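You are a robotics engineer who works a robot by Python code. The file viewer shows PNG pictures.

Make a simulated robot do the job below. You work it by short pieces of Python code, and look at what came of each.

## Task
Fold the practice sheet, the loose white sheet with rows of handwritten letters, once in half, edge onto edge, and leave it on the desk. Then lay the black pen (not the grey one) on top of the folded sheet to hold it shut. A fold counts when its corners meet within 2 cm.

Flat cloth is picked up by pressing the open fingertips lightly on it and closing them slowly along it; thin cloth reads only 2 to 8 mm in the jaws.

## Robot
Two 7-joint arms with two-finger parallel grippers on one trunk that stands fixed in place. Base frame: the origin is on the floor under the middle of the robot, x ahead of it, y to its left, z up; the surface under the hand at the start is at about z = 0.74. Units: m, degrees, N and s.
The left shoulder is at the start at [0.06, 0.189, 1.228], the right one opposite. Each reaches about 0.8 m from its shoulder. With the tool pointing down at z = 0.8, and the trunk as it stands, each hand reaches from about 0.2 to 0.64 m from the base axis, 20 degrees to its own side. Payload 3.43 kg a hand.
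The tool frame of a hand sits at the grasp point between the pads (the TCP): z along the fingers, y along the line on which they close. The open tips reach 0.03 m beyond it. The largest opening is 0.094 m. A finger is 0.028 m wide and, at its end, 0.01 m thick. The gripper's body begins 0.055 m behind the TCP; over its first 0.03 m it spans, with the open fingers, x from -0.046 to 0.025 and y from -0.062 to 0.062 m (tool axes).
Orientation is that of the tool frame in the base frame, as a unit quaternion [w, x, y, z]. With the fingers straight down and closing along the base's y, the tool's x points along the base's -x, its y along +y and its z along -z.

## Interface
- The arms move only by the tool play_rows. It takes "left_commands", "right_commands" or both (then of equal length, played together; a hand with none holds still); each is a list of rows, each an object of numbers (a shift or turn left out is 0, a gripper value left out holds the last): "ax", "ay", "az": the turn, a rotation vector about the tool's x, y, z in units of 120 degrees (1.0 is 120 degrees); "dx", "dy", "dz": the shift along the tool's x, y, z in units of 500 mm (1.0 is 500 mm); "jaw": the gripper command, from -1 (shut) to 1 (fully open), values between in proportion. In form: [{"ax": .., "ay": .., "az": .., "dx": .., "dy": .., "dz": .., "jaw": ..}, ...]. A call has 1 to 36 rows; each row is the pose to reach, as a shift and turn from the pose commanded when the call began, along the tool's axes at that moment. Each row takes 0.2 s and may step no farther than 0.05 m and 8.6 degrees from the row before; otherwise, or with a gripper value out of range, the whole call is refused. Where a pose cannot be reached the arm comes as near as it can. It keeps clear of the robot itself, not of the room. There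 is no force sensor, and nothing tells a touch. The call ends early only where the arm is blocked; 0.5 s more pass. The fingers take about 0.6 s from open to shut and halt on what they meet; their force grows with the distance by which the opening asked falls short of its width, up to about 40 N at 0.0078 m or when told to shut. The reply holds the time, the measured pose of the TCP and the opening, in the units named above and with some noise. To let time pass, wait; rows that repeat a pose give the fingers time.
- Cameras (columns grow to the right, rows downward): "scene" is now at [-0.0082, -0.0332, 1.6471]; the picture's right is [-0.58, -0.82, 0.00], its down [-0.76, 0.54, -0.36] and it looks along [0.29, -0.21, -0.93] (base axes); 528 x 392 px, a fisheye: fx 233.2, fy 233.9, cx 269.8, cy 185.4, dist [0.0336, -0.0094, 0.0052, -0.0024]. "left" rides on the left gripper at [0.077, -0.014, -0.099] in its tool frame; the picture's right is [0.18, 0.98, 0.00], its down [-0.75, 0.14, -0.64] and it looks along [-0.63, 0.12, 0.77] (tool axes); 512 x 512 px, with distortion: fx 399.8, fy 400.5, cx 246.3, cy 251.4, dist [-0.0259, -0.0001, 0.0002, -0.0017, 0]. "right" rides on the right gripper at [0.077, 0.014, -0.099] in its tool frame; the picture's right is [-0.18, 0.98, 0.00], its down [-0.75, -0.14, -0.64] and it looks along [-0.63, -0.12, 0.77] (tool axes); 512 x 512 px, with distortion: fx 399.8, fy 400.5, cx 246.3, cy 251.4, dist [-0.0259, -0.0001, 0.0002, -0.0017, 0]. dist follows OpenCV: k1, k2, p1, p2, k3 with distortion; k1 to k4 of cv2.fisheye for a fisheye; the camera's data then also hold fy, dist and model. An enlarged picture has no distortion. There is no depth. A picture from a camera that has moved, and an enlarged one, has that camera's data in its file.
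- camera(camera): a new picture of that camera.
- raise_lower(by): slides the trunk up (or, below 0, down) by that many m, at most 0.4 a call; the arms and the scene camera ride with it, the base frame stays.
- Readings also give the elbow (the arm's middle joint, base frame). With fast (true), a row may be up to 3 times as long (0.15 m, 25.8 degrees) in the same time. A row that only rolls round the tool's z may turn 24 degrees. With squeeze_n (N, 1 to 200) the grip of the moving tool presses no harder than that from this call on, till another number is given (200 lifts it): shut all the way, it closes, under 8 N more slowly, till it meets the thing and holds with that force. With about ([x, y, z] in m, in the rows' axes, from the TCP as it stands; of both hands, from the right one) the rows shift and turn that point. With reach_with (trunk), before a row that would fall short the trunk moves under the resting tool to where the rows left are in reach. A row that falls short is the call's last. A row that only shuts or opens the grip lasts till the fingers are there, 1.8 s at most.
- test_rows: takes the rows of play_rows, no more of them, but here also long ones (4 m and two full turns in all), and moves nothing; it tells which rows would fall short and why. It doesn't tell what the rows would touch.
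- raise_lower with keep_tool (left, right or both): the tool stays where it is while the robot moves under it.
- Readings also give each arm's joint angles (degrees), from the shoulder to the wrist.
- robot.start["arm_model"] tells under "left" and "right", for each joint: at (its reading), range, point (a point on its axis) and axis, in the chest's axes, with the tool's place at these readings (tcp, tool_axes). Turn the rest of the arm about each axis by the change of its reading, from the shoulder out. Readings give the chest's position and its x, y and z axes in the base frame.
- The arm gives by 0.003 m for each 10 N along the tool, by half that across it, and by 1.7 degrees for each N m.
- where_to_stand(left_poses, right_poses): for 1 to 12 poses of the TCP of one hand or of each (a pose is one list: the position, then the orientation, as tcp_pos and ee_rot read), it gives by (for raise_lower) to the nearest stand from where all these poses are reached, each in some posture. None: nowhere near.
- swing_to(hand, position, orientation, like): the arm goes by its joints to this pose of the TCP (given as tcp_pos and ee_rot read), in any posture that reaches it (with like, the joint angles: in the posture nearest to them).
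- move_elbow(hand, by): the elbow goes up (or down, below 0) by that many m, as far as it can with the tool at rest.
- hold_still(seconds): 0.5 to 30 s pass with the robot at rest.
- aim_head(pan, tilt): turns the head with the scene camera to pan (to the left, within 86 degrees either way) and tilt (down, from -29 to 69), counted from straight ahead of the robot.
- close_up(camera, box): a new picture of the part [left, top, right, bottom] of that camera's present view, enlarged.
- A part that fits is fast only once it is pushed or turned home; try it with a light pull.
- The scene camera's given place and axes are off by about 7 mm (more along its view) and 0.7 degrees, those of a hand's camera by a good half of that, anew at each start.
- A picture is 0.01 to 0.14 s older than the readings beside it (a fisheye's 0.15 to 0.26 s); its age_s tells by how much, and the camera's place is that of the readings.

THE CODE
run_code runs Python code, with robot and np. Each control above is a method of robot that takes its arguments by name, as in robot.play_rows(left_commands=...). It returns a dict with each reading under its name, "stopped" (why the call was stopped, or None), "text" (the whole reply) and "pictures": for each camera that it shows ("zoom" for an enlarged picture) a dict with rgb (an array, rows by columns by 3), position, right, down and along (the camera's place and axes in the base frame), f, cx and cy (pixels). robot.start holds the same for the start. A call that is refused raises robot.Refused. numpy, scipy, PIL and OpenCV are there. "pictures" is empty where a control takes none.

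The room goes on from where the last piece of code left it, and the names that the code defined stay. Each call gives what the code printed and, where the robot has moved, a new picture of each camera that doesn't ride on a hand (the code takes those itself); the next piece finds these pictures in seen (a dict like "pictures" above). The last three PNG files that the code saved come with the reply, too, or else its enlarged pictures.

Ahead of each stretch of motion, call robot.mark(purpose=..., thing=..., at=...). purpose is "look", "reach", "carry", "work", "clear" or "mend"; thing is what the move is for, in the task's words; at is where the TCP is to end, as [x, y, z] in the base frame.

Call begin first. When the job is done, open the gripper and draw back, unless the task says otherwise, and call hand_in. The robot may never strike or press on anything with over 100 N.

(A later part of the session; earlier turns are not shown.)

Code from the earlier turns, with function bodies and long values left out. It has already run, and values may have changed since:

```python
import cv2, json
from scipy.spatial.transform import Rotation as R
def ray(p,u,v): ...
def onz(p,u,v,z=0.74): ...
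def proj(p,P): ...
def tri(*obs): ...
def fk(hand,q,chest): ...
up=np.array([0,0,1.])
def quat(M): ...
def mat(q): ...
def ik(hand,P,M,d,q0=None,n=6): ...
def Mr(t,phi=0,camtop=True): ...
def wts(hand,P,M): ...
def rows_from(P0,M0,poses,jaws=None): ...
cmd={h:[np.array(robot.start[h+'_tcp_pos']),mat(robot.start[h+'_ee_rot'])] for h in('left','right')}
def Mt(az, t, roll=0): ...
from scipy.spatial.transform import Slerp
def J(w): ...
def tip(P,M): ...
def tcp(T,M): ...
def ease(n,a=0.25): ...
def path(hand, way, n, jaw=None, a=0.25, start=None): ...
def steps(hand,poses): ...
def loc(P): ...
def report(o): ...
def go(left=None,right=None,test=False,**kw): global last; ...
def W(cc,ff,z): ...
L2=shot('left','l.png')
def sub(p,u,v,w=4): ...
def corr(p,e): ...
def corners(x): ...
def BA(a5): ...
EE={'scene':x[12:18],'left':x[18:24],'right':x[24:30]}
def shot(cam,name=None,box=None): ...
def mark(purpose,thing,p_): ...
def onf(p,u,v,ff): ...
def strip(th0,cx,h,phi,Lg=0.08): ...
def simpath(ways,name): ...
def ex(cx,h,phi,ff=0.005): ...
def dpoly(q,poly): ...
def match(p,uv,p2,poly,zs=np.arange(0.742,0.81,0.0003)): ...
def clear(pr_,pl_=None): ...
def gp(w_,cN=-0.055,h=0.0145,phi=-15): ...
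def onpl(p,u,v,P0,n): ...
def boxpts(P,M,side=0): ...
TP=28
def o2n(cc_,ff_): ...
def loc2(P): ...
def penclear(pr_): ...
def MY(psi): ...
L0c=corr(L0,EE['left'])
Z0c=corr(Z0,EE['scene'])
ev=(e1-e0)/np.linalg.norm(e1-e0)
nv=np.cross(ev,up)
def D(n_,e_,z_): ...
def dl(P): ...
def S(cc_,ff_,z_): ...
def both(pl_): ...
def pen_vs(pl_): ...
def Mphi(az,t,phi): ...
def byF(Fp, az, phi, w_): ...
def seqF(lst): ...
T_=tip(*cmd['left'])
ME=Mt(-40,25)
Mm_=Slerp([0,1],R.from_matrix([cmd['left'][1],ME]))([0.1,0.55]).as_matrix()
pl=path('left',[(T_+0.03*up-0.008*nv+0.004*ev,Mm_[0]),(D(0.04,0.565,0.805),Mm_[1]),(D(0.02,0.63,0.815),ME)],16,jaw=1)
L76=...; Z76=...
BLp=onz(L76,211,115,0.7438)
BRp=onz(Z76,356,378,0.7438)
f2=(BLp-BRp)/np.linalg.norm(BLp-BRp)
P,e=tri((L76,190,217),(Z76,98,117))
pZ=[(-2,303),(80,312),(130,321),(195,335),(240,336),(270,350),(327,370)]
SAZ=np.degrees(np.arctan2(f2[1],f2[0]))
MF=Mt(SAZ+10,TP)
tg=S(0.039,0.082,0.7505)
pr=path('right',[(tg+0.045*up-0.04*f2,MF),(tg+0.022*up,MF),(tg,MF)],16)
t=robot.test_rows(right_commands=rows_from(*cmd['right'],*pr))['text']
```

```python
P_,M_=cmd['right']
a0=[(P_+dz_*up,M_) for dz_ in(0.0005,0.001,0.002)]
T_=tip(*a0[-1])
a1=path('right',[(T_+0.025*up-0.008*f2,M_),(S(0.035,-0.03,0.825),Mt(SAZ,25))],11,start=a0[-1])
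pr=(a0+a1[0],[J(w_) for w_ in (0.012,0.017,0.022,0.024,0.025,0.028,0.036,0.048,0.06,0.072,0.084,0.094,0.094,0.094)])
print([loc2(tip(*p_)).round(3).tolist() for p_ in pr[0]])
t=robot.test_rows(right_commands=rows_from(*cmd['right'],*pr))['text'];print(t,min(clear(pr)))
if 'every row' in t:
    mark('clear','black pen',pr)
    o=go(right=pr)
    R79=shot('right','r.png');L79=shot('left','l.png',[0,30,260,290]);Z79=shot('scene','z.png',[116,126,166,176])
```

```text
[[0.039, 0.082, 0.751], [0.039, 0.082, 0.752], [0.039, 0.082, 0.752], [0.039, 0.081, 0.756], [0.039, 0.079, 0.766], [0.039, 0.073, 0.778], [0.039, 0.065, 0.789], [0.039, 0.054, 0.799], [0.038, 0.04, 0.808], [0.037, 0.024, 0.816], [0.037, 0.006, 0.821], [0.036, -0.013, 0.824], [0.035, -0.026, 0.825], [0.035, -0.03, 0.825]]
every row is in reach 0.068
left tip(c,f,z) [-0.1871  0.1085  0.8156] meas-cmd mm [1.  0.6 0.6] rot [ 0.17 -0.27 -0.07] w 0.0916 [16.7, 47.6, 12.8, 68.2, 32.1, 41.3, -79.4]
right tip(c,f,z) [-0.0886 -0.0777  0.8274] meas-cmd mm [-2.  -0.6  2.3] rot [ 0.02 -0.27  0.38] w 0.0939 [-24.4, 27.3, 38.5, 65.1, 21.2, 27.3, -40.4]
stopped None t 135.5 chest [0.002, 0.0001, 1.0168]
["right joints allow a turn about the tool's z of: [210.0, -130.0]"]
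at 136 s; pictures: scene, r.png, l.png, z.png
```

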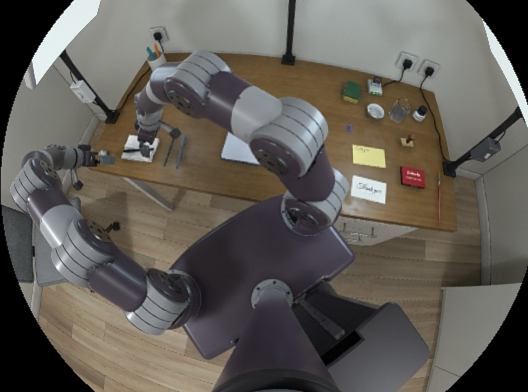

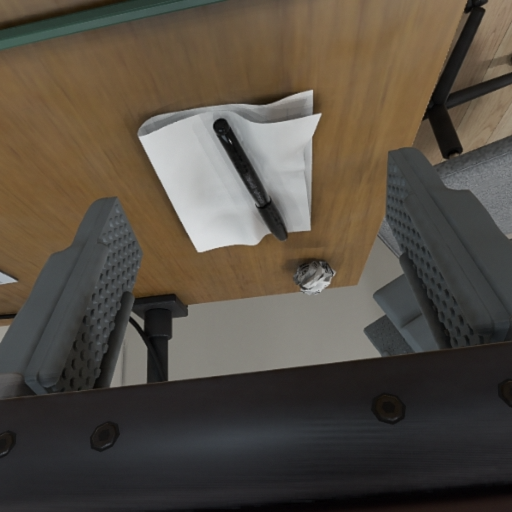

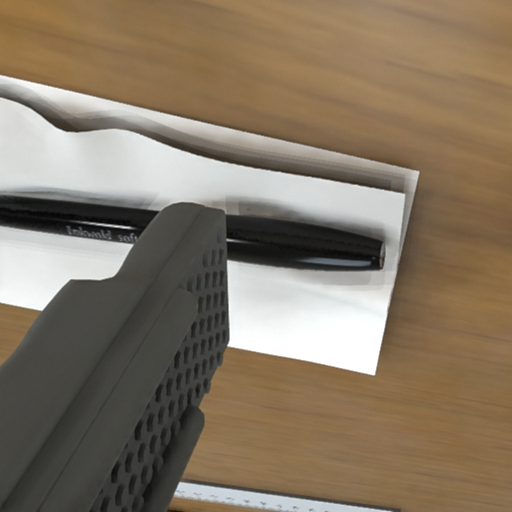

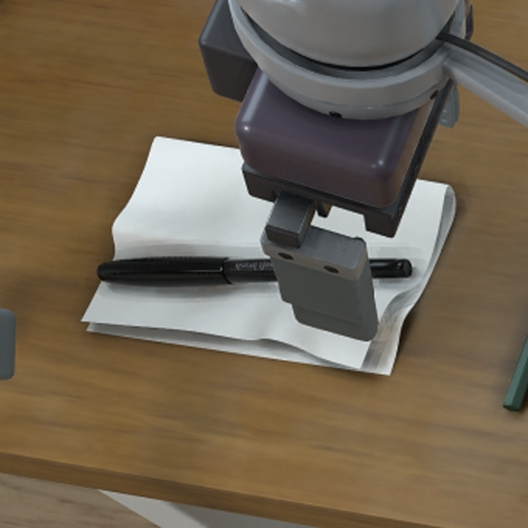

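```python
def meas(Rr,Ll,Zz):
    TR_,e1=tri((Rr,*sub(Rr,322,113,3)),(Zz,360,371));BR_,e2=tri((Rr,*sub(Rr,313,89,3)),(Zz,390,375))
    TL_,e3=tri((Ll,404,193),(Zz,81,320));BL_,e4=tri((Ll,420,171),(Zz,87,331))
    print('TR',loc2(TR_),'BR',loc2(BR_),'gap',np.linalg.norm(TR_-BR_).round(4),np.round([e1[0],e2[0]],4))
    print('TL',loc2(TL_),'BL',loc2(BL_),'gap',np.linalg.norm(TL_-BL_).round(4),np.round([e3[0],e4[0]],4))
    print('pen rear',loc2(tri((Rr,221,125),(Zz,409,268))[0]),'cap',loc2(tri((Ll,381,255),(Zz,99,272))[0]))
    print('crease L',loc2(tri((Ll,376,375),(Zz,156,136))[0]),'crease R',loc2(tri((Rr,138,135),(Zz,447,184))[0]))
meas(R79,L79,Z79)
o=robot.hold_still(seconds=4)
R80=shot('right','r.png');L80=shot('left',None,[0,30,260,290]);Z80=shot('scene','z.png',[116,126,166,176])
for a_,b_ in((R79,R80),(L79,L80),(Z79,Z80)):
    d_=np.abs(cv2.GaussianBlur(a_['rgb'],(5,5),0).astype(int)-cv2.GaussianBlur(b_['rgb'],(5,5),0).astype(int)).max(2);print((d_>30).sum())
R81=shot('right','r.png',[120,70,340,290]);Z81=shot('scene','z2.png',[85,55,245,215])
print('pencil tip now',onz(R80,0,0,0.747) is not None)
```

```text
TR [-0.004   0.0107  0.7506] BR [-0.0007  0.0021  0.7419] gap 0.0126 [0.0005 0.0001]
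TL [0.0044 0.148  0.7498] BL [0.0036 0.1514 0.7408] gap 0.0096 [0.0003 0.0006]
pen rear [0.0506 0.006  0.7515] cap [0.0268 0.1442 0.7558]
crease L [0.1029 0.1487 0.7551] crease R [0.097  0.0029 0.7515]
1149
4
11656
pencil tip now True
at 140 s; pictures: scene, z.png, r.png, z2.png
```

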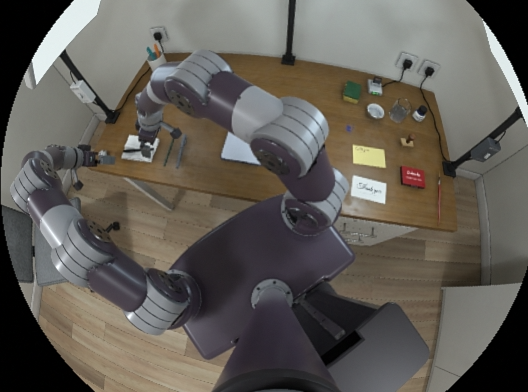

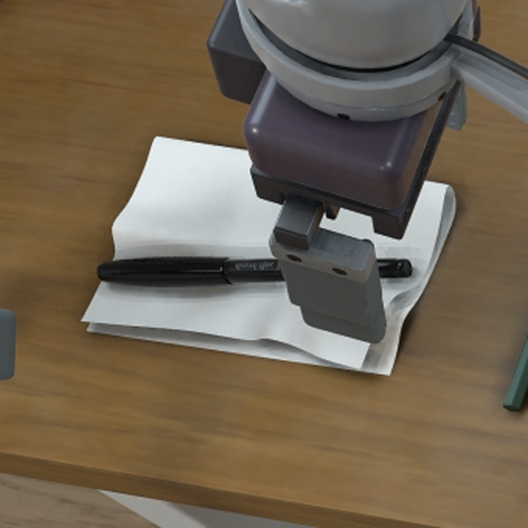

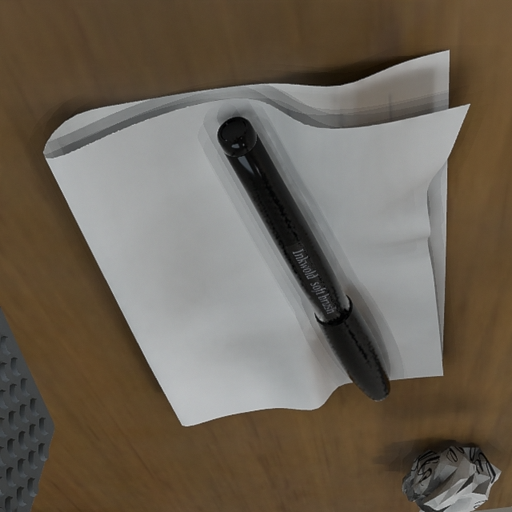

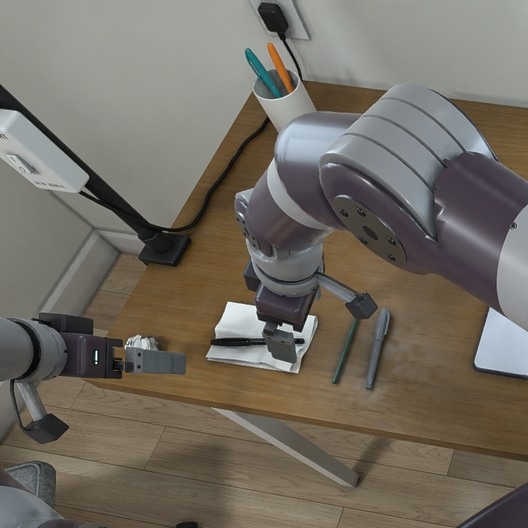

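```python
for n,a_,b_ in [('pencil end',(280,394),(334,382)),('grey end',(319,401),(368,389)),('grey cap',(336,308),(386,308))]:
    print(n,(onz(Z81,*b_,0.747)-onz(Z0c,*a_,0.747)).round(4))
L82=shot('left')
print('ball',(onz(L82,374,166,0.755)-onz(L0c,247,296,0.755)).round(4))
print('ruler',(onz(L82,202,291,0.745)-onz(corr(L2,EE['left']),263,301,0.745)).round(4))
```

```text
pencil end [ 0.0002 -0.0011 -0.    ]
grey end [-0.0008  0.0004  0.    ]
grey cap [ 0.0021 -0.0015  0.    ]
ball [-0.0007  0.0013  0.    ]
ruler [0.0004 0.0019 0.    ]
at 140 s; pictures: none, as the robot has not moved
```

Request:
hand_in()

```text
Handed in.
```

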